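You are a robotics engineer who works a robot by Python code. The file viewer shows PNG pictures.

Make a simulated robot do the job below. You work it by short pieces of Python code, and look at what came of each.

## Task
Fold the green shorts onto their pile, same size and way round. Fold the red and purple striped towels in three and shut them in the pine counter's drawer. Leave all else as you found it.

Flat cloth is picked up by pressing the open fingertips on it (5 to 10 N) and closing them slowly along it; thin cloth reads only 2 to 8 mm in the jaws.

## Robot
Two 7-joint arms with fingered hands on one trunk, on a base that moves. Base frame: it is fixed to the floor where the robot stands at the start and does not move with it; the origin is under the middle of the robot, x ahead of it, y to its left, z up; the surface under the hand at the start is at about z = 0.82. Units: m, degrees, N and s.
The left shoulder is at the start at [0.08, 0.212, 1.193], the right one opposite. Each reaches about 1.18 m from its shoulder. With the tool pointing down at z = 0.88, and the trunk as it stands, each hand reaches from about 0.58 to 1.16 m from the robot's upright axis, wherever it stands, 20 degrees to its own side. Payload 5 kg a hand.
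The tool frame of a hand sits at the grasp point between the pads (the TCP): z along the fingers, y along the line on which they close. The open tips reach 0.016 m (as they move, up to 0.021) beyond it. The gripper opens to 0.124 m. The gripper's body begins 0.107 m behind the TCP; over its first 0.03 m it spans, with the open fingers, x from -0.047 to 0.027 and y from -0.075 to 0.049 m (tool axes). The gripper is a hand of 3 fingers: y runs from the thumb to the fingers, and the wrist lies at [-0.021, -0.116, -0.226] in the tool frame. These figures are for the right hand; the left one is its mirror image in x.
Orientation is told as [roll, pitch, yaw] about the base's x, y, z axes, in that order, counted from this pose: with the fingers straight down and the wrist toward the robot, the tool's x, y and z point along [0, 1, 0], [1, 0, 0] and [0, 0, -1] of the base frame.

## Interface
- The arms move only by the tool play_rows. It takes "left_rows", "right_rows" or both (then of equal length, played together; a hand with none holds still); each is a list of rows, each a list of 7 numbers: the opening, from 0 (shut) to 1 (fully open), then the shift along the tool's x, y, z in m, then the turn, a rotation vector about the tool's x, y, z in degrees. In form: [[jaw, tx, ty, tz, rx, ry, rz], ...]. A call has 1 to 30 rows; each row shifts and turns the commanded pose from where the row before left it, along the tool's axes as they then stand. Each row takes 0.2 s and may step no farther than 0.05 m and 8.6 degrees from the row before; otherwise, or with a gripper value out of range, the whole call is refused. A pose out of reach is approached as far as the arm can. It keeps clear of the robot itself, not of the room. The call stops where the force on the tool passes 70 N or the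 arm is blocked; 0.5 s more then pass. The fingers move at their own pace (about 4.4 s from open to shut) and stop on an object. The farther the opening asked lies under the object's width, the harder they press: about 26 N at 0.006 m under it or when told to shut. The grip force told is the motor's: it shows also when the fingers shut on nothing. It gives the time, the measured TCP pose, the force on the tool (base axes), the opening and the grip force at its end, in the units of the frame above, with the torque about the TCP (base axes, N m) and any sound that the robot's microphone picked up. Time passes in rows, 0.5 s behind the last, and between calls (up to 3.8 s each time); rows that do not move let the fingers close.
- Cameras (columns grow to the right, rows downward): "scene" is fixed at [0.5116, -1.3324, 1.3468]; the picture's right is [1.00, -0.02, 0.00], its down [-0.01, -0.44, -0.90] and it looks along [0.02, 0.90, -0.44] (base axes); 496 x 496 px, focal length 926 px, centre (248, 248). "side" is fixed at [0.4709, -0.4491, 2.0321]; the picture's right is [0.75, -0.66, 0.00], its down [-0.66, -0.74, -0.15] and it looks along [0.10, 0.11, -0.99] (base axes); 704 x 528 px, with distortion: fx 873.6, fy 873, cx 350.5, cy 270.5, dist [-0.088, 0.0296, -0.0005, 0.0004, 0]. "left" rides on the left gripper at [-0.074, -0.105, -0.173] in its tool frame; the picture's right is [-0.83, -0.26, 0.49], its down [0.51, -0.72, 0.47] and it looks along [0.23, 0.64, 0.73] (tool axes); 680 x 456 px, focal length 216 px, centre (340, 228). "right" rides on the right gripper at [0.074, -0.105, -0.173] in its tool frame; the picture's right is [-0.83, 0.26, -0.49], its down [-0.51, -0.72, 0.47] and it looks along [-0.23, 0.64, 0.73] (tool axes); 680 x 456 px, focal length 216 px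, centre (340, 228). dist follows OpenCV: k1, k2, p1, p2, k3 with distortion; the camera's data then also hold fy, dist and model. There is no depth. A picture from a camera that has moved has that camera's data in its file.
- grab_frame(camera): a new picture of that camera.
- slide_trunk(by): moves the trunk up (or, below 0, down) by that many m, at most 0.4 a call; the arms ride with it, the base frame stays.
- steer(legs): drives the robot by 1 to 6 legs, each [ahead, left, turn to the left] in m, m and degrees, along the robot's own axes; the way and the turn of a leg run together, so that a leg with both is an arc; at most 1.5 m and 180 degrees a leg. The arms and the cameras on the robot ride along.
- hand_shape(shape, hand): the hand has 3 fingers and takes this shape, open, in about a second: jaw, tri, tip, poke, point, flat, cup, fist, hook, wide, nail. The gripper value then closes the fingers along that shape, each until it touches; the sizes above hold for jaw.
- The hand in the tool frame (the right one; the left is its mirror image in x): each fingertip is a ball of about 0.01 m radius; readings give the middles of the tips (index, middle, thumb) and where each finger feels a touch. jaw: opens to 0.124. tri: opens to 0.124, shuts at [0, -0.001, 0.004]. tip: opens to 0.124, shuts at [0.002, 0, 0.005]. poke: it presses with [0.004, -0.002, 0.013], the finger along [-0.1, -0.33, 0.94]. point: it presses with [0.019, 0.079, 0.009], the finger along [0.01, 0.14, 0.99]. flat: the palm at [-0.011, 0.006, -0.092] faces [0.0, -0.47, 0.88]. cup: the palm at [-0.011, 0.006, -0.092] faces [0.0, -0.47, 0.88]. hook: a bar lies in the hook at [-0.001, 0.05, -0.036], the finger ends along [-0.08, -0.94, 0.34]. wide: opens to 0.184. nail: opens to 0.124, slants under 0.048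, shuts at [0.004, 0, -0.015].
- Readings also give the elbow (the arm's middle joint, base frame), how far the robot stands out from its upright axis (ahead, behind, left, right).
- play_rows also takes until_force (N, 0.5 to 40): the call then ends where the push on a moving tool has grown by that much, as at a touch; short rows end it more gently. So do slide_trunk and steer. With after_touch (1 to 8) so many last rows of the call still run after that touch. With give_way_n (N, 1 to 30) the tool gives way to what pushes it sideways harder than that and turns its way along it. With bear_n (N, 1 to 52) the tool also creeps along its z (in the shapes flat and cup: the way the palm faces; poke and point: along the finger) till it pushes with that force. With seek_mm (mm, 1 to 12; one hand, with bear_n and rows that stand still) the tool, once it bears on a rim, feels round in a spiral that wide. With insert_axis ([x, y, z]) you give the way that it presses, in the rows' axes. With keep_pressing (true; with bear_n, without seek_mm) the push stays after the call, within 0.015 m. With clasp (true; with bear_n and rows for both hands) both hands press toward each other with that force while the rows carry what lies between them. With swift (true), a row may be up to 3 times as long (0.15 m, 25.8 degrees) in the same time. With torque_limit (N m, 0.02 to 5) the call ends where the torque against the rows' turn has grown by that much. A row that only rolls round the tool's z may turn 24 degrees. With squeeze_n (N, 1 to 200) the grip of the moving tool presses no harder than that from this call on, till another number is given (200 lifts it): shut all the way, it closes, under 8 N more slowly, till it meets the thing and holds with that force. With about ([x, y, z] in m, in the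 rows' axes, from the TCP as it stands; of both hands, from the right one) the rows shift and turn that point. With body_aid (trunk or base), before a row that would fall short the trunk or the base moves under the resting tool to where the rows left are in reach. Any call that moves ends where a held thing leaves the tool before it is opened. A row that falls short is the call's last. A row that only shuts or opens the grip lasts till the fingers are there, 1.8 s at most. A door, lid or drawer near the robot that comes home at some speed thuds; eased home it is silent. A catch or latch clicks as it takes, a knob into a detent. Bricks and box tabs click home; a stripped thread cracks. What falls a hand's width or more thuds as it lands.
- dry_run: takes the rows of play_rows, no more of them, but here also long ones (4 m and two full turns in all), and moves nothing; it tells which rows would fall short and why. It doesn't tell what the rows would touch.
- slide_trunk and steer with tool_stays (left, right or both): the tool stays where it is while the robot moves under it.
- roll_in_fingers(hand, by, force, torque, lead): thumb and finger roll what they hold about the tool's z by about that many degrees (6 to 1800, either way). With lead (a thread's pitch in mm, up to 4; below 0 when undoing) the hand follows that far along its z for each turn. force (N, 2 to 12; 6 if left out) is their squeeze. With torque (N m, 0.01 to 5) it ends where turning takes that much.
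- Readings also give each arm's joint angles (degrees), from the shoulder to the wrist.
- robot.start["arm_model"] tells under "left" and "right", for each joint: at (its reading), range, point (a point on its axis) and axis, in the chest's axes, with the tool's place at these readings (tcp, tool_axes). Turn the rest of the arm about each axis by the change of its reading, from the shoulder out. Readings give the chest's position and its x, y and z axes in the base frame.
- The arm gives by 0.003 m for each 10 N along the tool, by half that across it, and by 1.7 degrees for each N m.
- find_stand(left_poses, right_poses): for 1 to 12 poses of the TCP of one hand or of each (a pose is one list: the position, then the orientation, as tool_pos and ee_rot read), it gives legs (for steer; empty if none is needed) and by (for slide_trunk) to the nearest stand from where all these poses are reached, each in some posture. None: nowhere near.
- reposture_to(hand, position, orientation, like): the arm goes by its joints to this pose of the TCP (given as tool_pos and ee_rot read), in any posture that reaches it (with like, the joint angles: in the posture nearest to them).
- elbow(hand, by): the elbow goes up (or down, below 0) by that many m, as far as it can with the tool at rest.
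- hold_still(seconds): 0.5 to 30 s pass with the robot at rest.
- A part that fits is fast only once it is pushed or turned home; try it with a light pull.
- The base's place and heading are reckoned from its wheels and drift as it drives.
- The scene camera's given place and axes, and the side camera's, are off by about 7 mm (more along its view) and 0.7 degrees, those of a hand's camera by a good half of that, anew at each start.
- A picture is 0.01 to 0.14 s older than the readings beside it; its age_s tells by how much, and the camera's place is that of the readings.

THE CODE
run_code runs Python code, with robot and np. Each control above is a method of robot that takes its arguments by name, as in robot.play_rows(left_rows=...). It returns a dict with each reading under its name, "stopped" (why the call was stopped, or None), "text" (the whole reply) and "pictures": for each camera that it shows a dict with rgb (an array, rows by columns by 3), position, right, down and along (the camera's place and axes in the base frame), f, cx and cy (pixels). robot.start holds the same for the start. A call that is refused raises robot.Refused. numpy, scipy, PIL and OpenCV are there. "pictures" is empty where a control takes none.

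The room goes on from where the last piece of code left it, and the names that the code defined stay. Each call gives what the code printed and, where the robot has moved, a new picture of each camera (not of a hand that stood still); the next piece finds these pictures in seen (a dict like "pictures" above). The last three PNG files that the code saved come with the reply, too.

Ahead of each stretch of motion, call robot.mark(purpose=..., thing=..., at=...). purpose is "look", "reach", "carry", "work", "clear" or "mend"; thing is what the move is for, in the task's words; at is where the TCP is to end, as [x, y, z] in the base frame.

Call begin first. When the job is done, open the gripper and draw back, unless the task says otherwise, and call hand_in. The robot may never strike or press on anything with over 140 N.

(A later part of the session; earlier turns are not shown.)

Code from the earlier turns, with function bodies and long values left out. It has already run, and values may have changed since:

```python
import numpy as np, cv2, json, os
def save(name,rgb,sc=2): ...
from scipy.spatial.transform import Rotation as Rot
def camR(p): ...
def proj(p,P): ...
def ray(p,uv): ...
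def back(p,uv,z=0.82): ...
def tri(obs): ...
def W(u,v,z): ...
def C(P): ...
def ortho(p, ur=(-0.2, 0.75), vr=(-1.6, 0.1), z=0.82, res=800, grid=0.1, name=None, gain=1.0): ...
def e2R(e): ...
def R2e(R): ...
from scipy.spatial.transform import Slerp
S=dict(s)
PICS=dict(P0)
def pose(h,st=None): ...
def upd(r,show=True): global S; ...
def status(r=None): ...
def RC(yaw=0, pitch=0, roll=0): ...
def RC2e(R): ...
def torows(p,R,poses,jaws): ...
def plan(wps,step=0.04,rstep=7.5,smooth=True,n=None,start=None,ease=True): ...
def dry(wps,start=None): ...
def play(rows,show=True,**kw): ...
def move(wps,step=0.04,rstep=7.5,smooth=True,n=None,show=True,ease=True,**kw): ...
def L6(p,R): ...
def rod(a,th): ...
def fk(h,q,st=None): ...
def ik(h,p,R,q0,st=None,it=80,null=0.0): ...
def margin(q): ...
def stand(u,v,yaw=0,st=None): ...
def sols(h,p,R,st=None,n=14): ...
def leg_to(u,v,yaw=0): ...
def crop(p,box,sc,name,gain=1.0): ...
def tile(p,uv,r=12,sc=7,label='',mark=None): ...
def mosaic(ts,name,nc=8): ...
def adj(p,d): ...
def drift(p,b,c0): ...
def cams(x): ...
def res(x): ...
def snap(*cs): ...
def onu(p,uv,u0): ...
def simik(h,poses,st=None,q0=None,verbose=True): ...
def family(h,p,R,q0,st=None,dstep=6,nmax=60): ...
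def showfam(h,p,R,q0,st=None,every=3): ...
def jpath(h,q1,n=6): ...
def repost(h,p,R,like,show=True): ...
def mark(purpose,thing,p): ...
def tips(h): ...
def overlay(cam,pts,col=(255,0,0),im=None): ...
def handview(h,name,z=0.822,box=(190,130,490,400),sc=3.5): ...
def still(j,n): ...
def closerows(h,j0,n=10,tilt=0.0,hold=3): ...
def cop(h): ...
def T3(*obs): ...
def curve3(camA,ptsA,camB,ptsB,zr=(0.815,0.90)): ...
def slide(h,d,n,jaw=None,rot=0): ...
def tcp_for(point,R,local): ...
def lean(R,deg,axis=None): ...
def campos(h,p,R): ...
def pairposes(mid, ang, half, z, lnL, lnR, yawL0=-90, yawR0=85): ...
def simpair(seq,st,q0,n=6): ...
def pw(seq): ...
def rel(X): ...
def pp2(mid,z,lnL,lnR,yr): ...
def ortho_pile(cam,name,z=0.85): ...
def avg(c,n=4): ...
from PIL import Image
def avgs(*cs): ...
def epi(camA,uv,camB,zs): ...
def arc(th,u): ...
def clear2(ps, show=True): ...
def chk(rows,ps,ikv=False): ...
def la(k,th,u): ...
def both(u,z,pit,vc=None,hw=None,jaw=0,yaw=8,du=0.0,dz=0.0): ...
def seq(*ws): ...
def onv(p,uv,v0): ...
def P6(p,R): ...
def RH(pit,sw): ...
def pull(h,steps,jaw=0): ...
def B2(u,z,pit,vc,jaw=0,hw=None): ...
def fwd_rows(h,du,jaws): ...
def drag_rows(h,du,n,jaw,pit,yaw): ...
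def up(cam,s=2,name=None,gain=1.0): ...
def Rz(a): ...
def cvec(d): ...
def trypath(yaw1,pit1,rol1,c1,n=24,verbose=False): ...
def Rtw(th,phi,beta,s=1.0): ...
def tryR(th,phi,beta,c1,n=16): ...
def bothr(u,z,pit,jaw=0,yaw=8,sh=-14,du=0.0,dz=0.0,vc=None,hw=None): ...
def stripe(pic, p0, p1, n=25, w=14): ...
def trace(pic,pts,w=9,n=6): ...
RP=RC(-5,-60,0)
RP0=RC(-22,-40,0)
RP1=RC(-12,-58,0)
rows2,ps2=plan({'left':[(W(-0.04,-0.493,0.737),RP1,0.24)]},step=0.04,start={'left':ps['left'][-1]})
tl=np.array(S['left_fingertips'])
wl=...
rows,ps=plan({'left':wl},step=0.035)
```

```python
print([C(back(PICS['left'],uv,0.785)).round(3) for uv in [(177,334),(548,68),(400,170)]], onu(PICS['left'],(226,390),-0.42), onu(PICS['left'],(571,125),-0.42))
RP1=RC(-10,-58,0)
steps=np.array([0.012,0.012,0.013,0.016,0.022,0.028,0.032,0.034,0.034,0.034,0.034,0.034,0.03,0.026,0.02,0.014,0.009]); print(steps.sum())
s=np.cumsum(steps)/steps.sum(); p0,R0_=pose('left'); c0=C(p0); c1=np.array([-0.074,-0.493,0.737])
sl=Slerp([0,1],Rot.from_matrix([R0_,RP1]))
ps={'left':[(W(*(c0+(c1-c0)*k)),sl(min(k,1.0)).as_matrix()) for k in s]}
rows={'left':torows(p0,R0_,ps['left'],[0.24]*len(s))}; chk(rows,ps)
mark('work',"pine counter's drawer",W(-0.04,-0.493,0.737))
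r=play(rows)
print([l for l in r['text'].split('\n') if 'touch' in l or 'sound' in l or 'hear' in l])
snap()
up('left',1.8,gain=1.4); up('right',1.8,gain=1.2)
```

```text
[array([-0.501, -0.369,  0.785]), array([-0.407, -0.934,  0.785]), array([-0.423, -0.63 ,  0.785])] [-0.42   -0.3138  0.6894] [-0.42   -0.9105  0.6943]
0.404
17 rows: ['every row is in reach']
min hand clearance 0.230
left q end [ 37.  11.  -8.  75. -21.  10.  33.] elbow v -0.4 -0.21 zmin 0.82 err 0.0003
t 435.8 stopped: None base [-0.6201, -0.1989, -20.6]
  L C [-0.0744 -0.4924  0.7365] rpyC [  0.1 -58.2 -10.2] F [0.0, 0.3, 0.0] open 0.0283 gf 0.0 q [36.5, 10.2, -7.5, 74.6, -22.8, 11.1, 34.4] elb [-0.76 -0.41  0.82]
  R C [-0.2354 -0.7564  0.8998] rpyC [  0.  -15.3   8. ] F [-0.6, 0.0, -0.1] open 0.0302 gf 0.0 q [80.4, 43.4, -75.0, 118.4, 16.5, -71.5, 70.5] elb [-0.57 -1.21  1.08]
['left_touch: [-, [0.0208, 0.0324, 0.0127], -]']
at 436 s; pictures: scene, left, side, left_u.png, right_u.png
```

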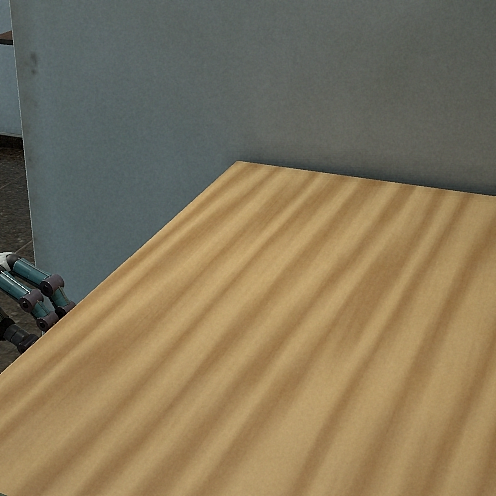

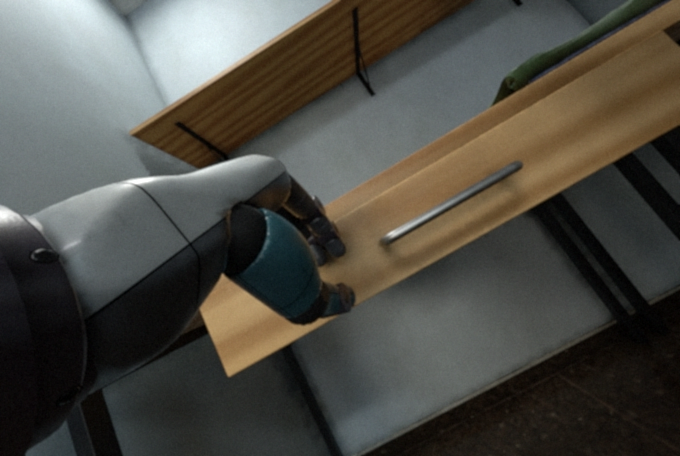

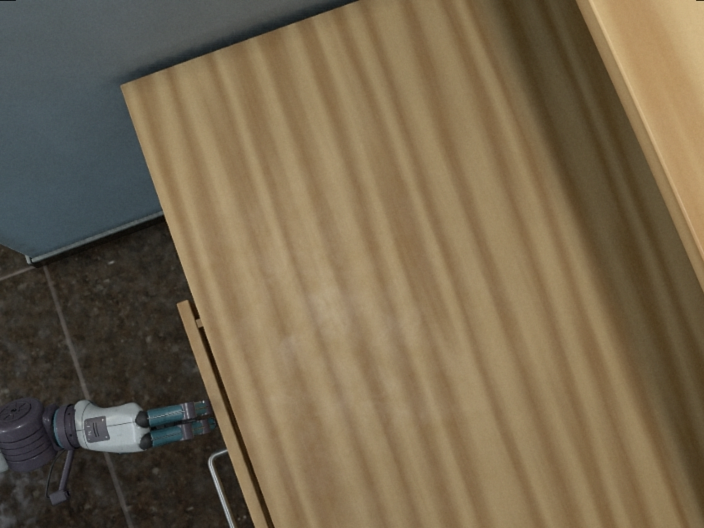

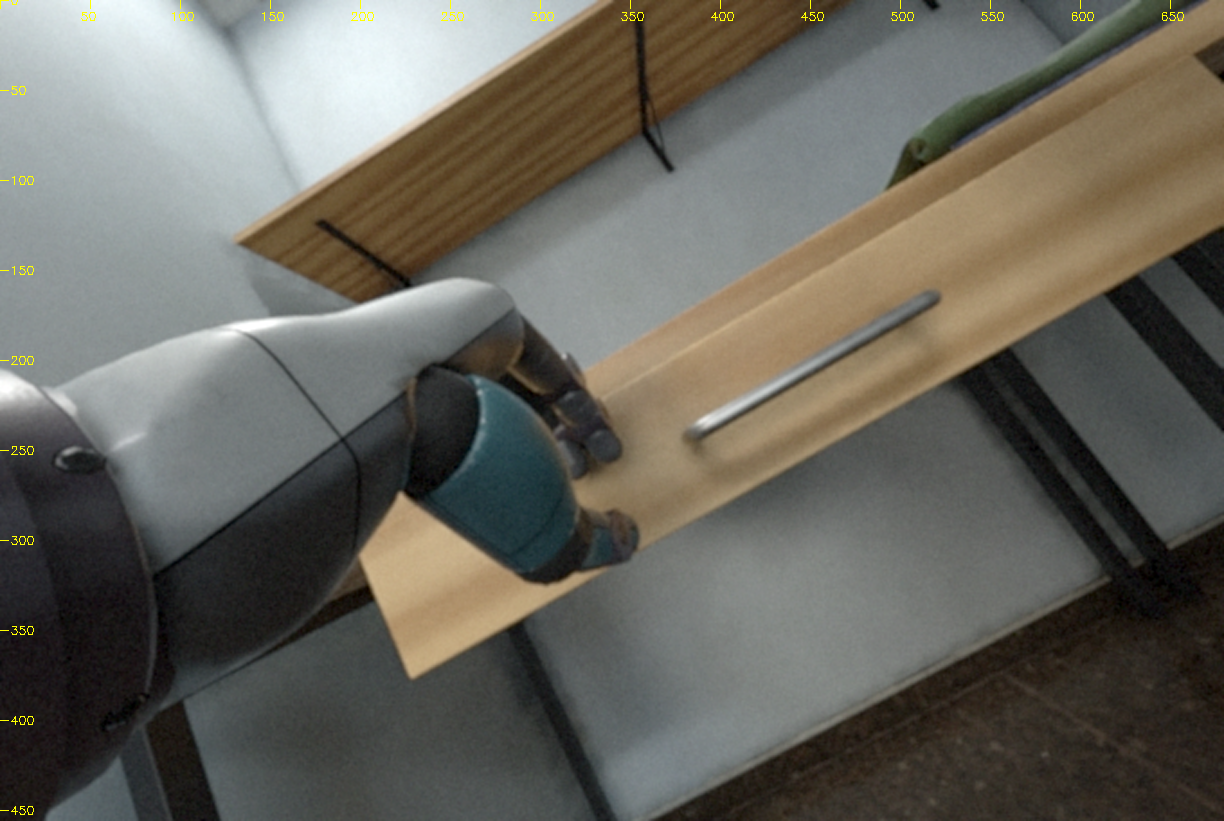

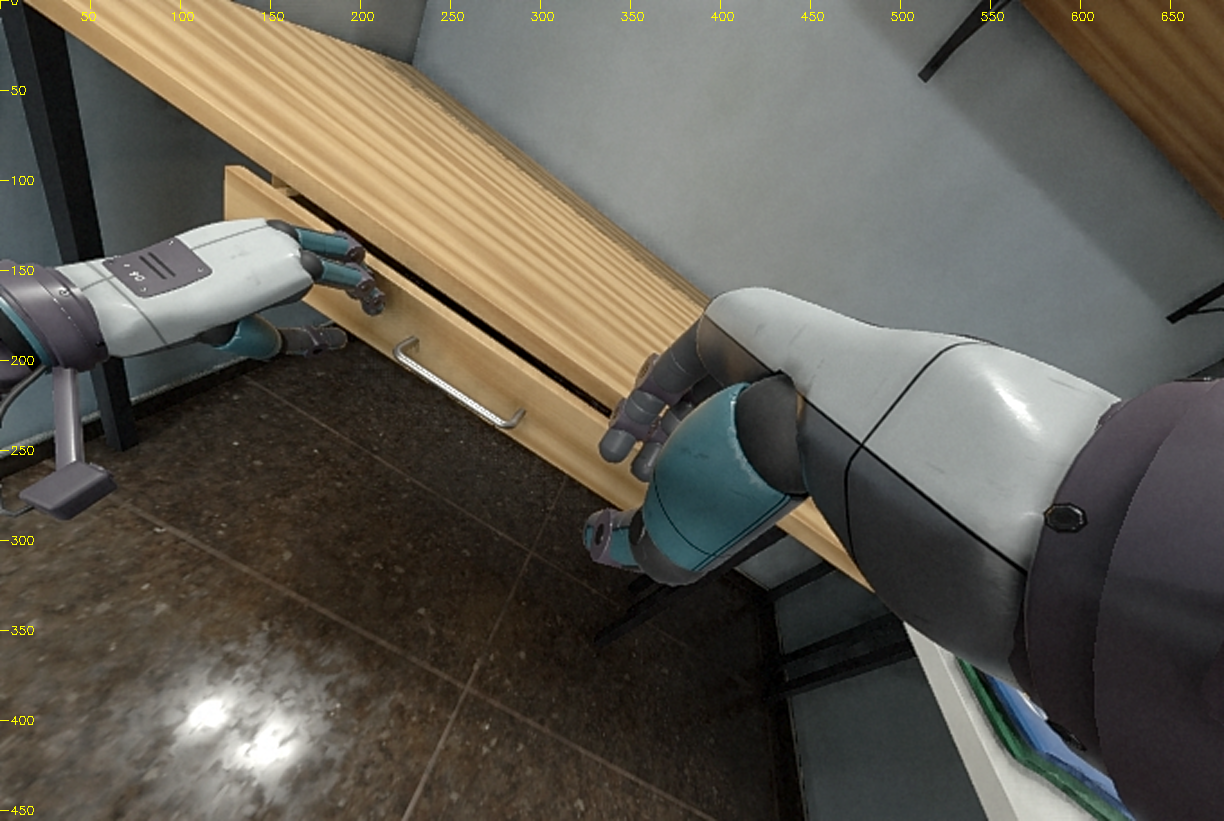

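```python
rows={'left':pull('left',[-0.005]*5+[-0.003]*6,0.24)}
r=play(rows,until_force=16)
print(r['text'][:900])
snap()
crop(PICS['side'],(130,270,330,528),3.6,'a.png',1.1); crop(PICS['right'],(80,60,380,290),4,'b.png',1.2)
```

```text
t 438.6 stopped: stopped in row 11 (left hand): the force on the tool changed by as much as was asked; the commanded pose now lies on the row's line, as far along as the tool got base [-0.62, -0.1989, -20.7]
  L C [-0.0412 -0.4924  0.7372] rpyC [  0.4 -59.1 -10.1] F [-7.8, 2.6, -0.9] open 0.0283 gf 0.0 q [40.9, 8.6, -6.6, 68.1, -22.7, 14.0, 32.7] elb [-0.72 -0.42  0.83]
  R C [-0.2361 -0.7568  0.9002] rpyC [  0.  -15.3   8. ] F [-0.5, -0.1, 0.2] open 0.0302 gf 0.0 q [80.4, 43.4, -75.0, 118.4, 16.5, -71.5, 70.5] elb [-0.57 -1.21  1.08]
time_s: 438.6
left_tool_pos: [0.3065, -0.3333, 0.7372]
left_ee_rot: [0.4, -59.1, -31.2]
left_ft_force: [-7.8, 2.6, -0.9]
left_moment: [-0.05, -0.2, 0.09]
left_opening: 0.0283
left_gripper_force: 0.0
left_shape: jaw
left_fingertips: [[-0.0087, 0.0254, 0.0051], [0.0146, 0.0229, 0.0037], [-0.0006, -0.0257, 0.0033]]
left_touch: [-, [0.022, 0.0291, 0.0107], -]
left_joint angles: [40.9, 8.6, -6.6, 68.1, -22.7, 14.0, 32.7]
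left_elbow: [-0.3019, -0.018, 0.832]
right_tool_pos: [0.0295, -0.5098, 0.9002]
right_ee_rot: [0.0, -15.3, -13.1]
right_ft_force: [-0.5, -0.1, 0.2]
right_moment: [0.01, -0.04, 0.01]
right_opening: 0.0302
right_gripper_force: 0.0
right_shape: jaw
right_fingertips: [[0.0097, 0.0254, 0.0048], [-0.0142, 0.0245, 0.0052], [-0.0007, -0.0255, 0.0023]]
right_joint angles: [80.4, 43.4, -75.0, 118.4, 16.5, -71.5, 70.5]
right_elbow: [-0.448, -0.8119, 1.077]
left joints allow a turn about
at 439 s; pictures: scene, left, side, a.png, b.png
```

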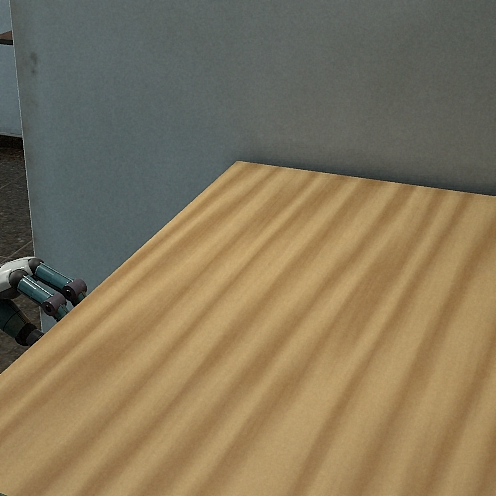

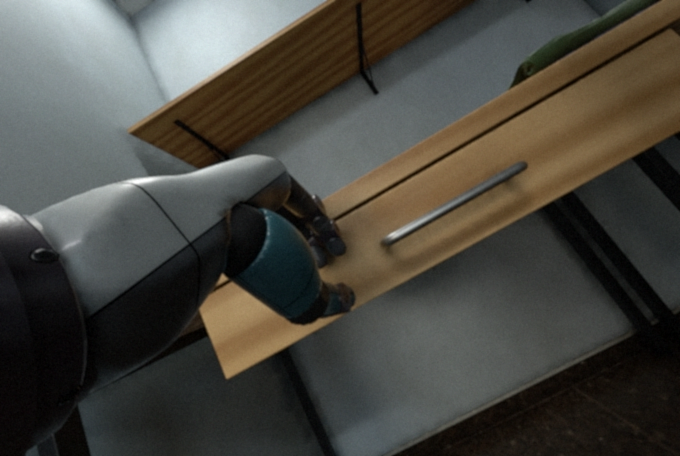

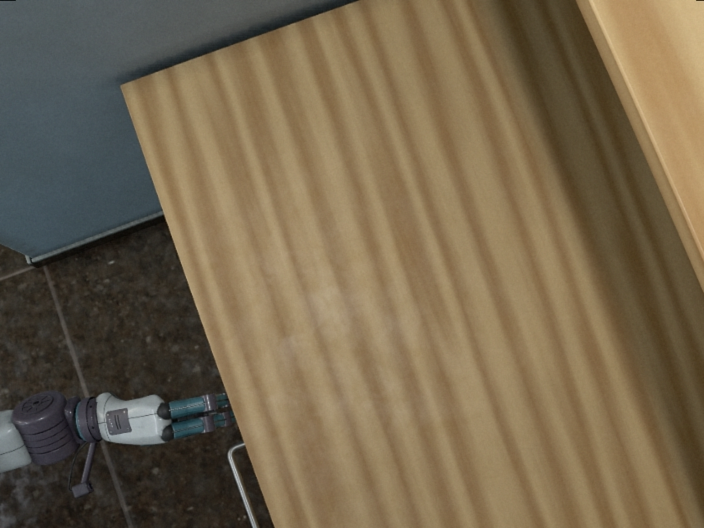

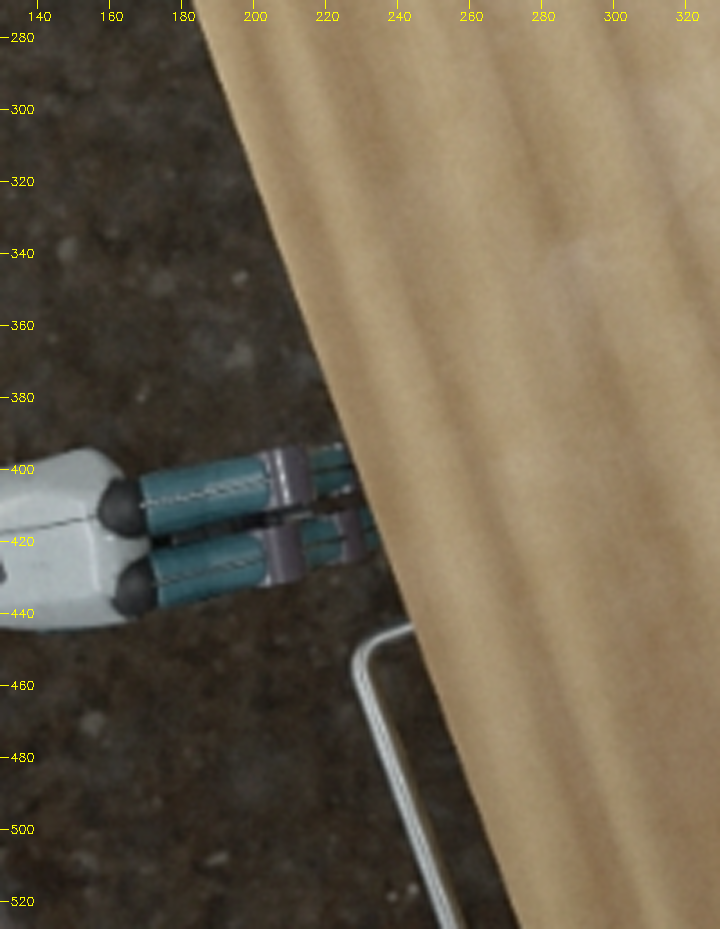

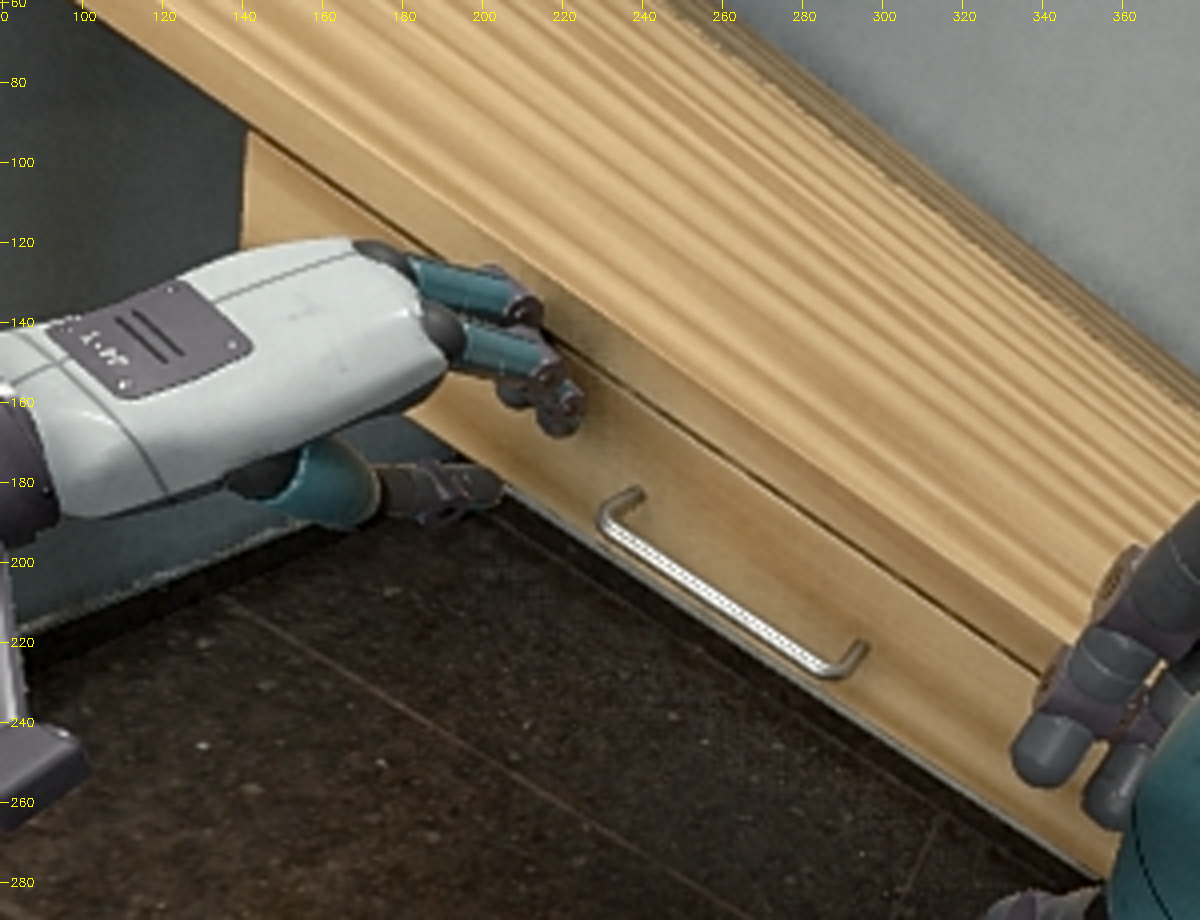

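```python
wl=[(W(-0.09,-0.492,0.742),RC(-10,-57),0.3),(W(-0.17,-0.485,0.80),RC(-10,-45),1.0),(W(-0.23,-0.47,0.93),RC(-8,-25),1.0)]
wr=[(W(-0.24,-0.762,0.92),RC(8,-15),1.0),(W(-0.245,-0.772,0.96),RC(8,-17),1.0),(W(-0.25,-0.79,1.02),RC(8,-20),1.0)]
rows,ps=plan({'left':wl,'right':wr},step=0.022); chk(rows,ps)
mark('clear',"pine counter's drawer",W(-0.23,-0.47,0.93))
r=play(rows)
avgs('side','left','right')
st=robot.start['pictures']['side']
Image.fromarray(np.hstack([crop(st,(170,380,330,528),4,None),crop(PICS['side'],(170,380,330,528),4,None)])).save('a.png')
up('left',1.8,gain=1.3); up('right',1.8,gain=1.2)
```

```text
15 rows: ['every row is in reach']
min hand clearance 0.193
left q end [ 43.  46. -27. 122.  16. -58.  39.] elbow v -0.41 -0.15 zmin 0.82 err 0.0
right q end [ 86.  49. -70. 128.  23. -76.  69.] elbow v -1.25 -1.21 zmin 1.08 err 0.0001
t 442.1 stopped: None base [-0.6201, -0.1989, -20.6]
  L C [-0.2234 -0.4699  0.9319] rpyC [ -0.1 -23.6  -8.2] F [0.4, 0.0, 0.0] open 0.1168 gf 0.0 q [44.7, 45.5, -27.5, 120.9, 18.6, -59.5, 38.2] elb [-0.74 -0.15  0.96]
  R C [-0.2492 -0.7895  1.0192] rpyC [  0.2 -19.7   8. ] F [-0.7, -0.2, 0.0] open 0.1173 gf 0.1 q [86.1, 49.4, -69.6, 127.4, 23.0, -75.7, 68.4] elb [-0.58 -1.25  1.13]
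at 443 s; pictures: scene, right, left, side, a.png, left_u.png, right_u.png
```

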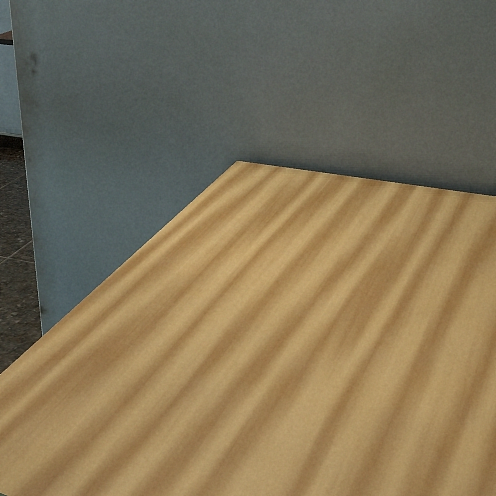

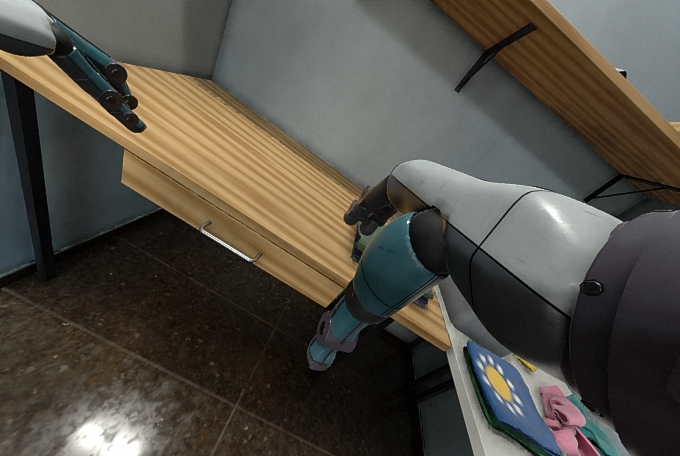

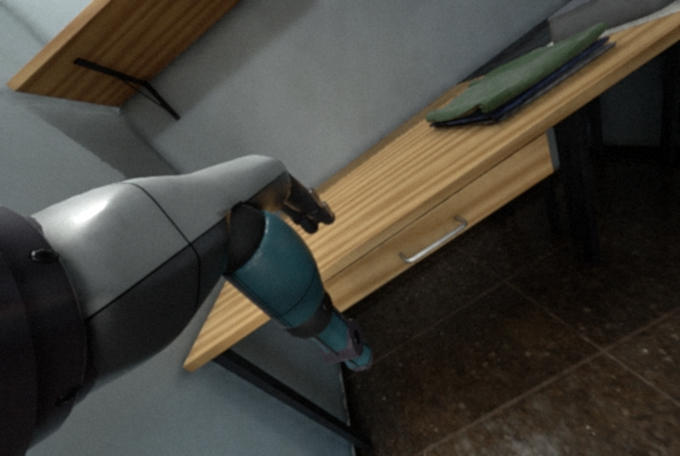

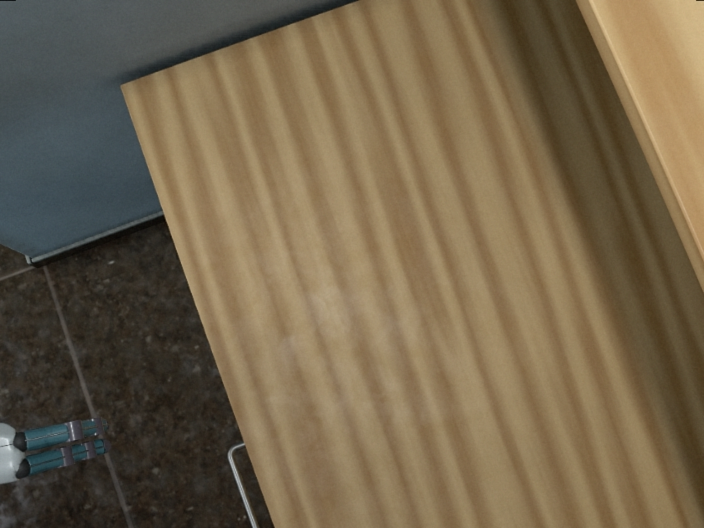

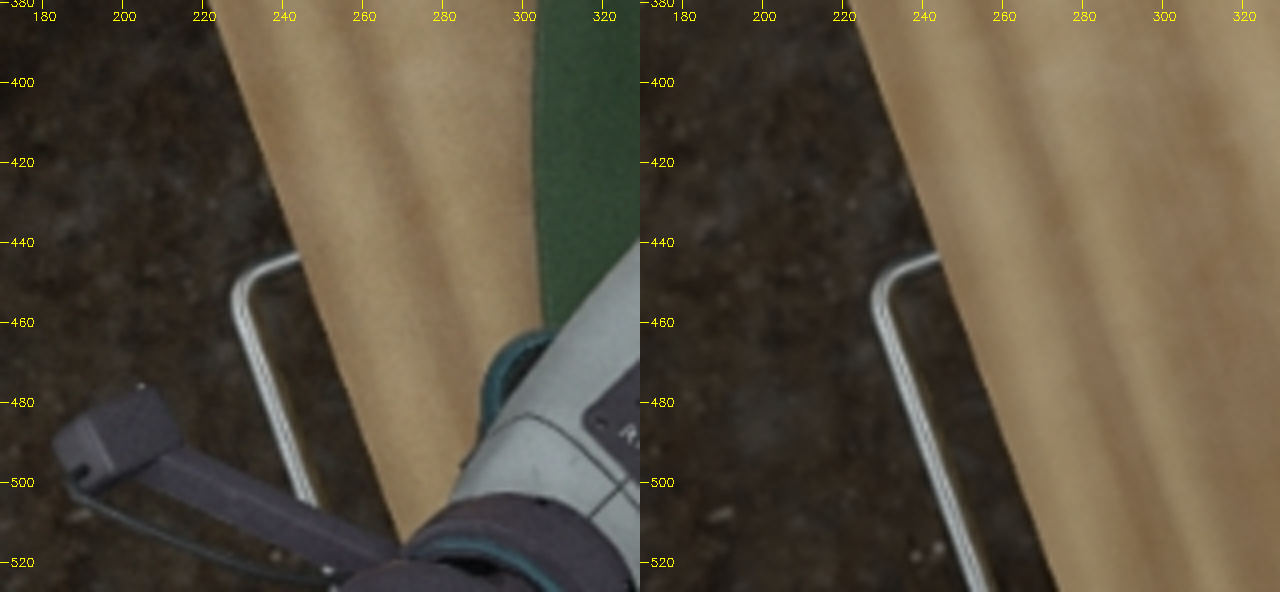

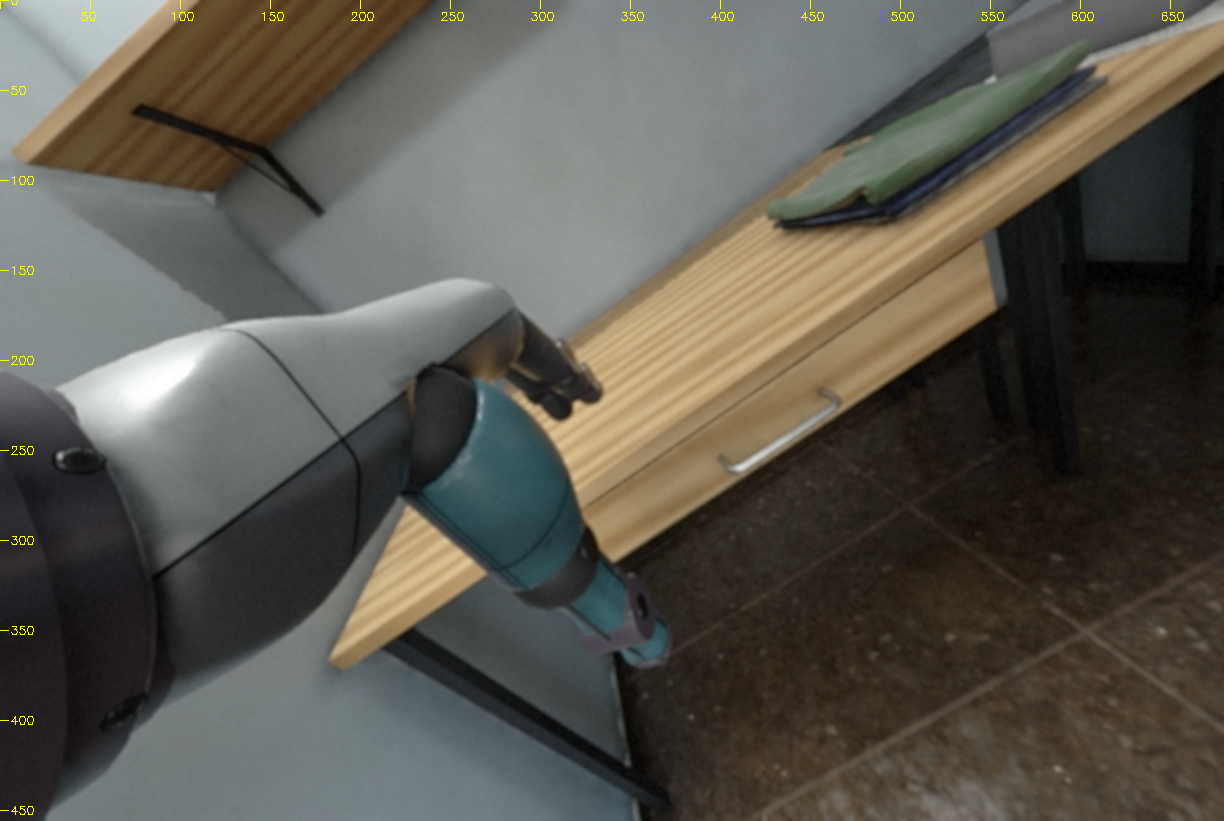

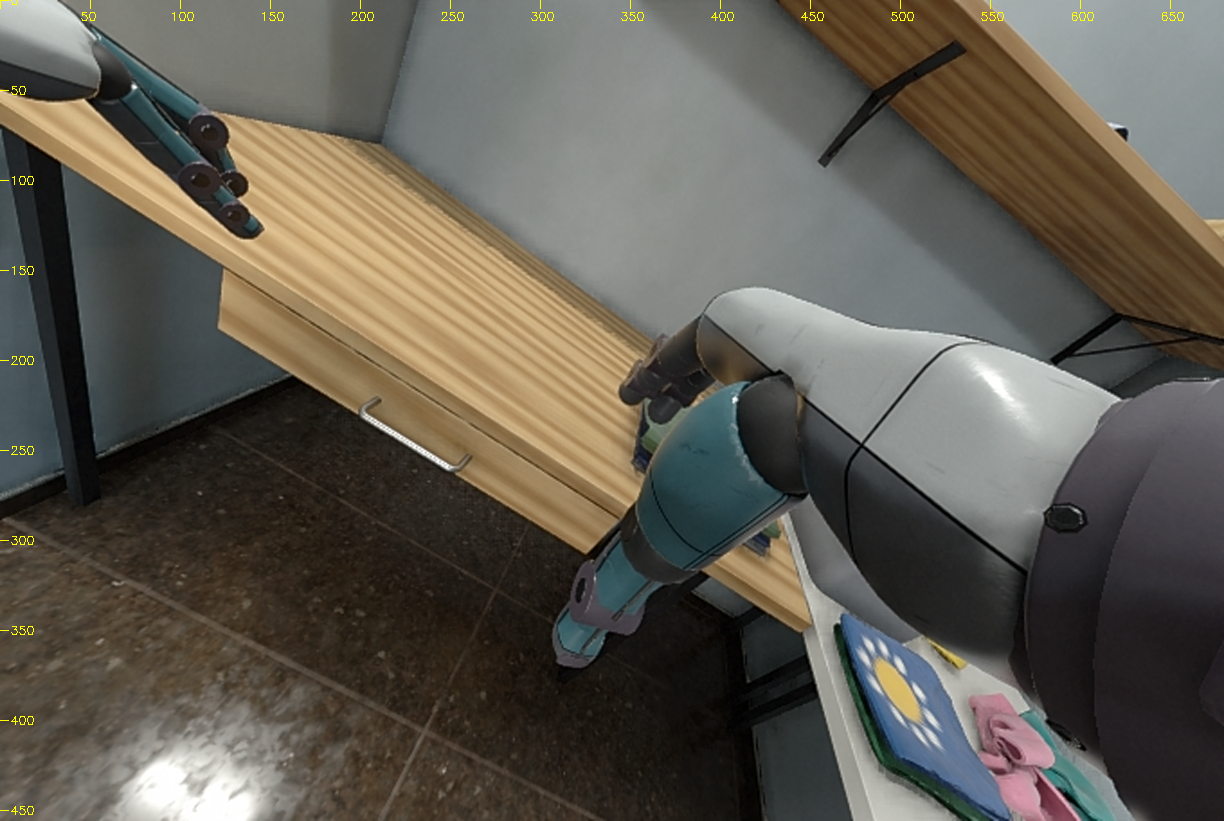

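Request:
hand_in()

```text
Handed in.
```

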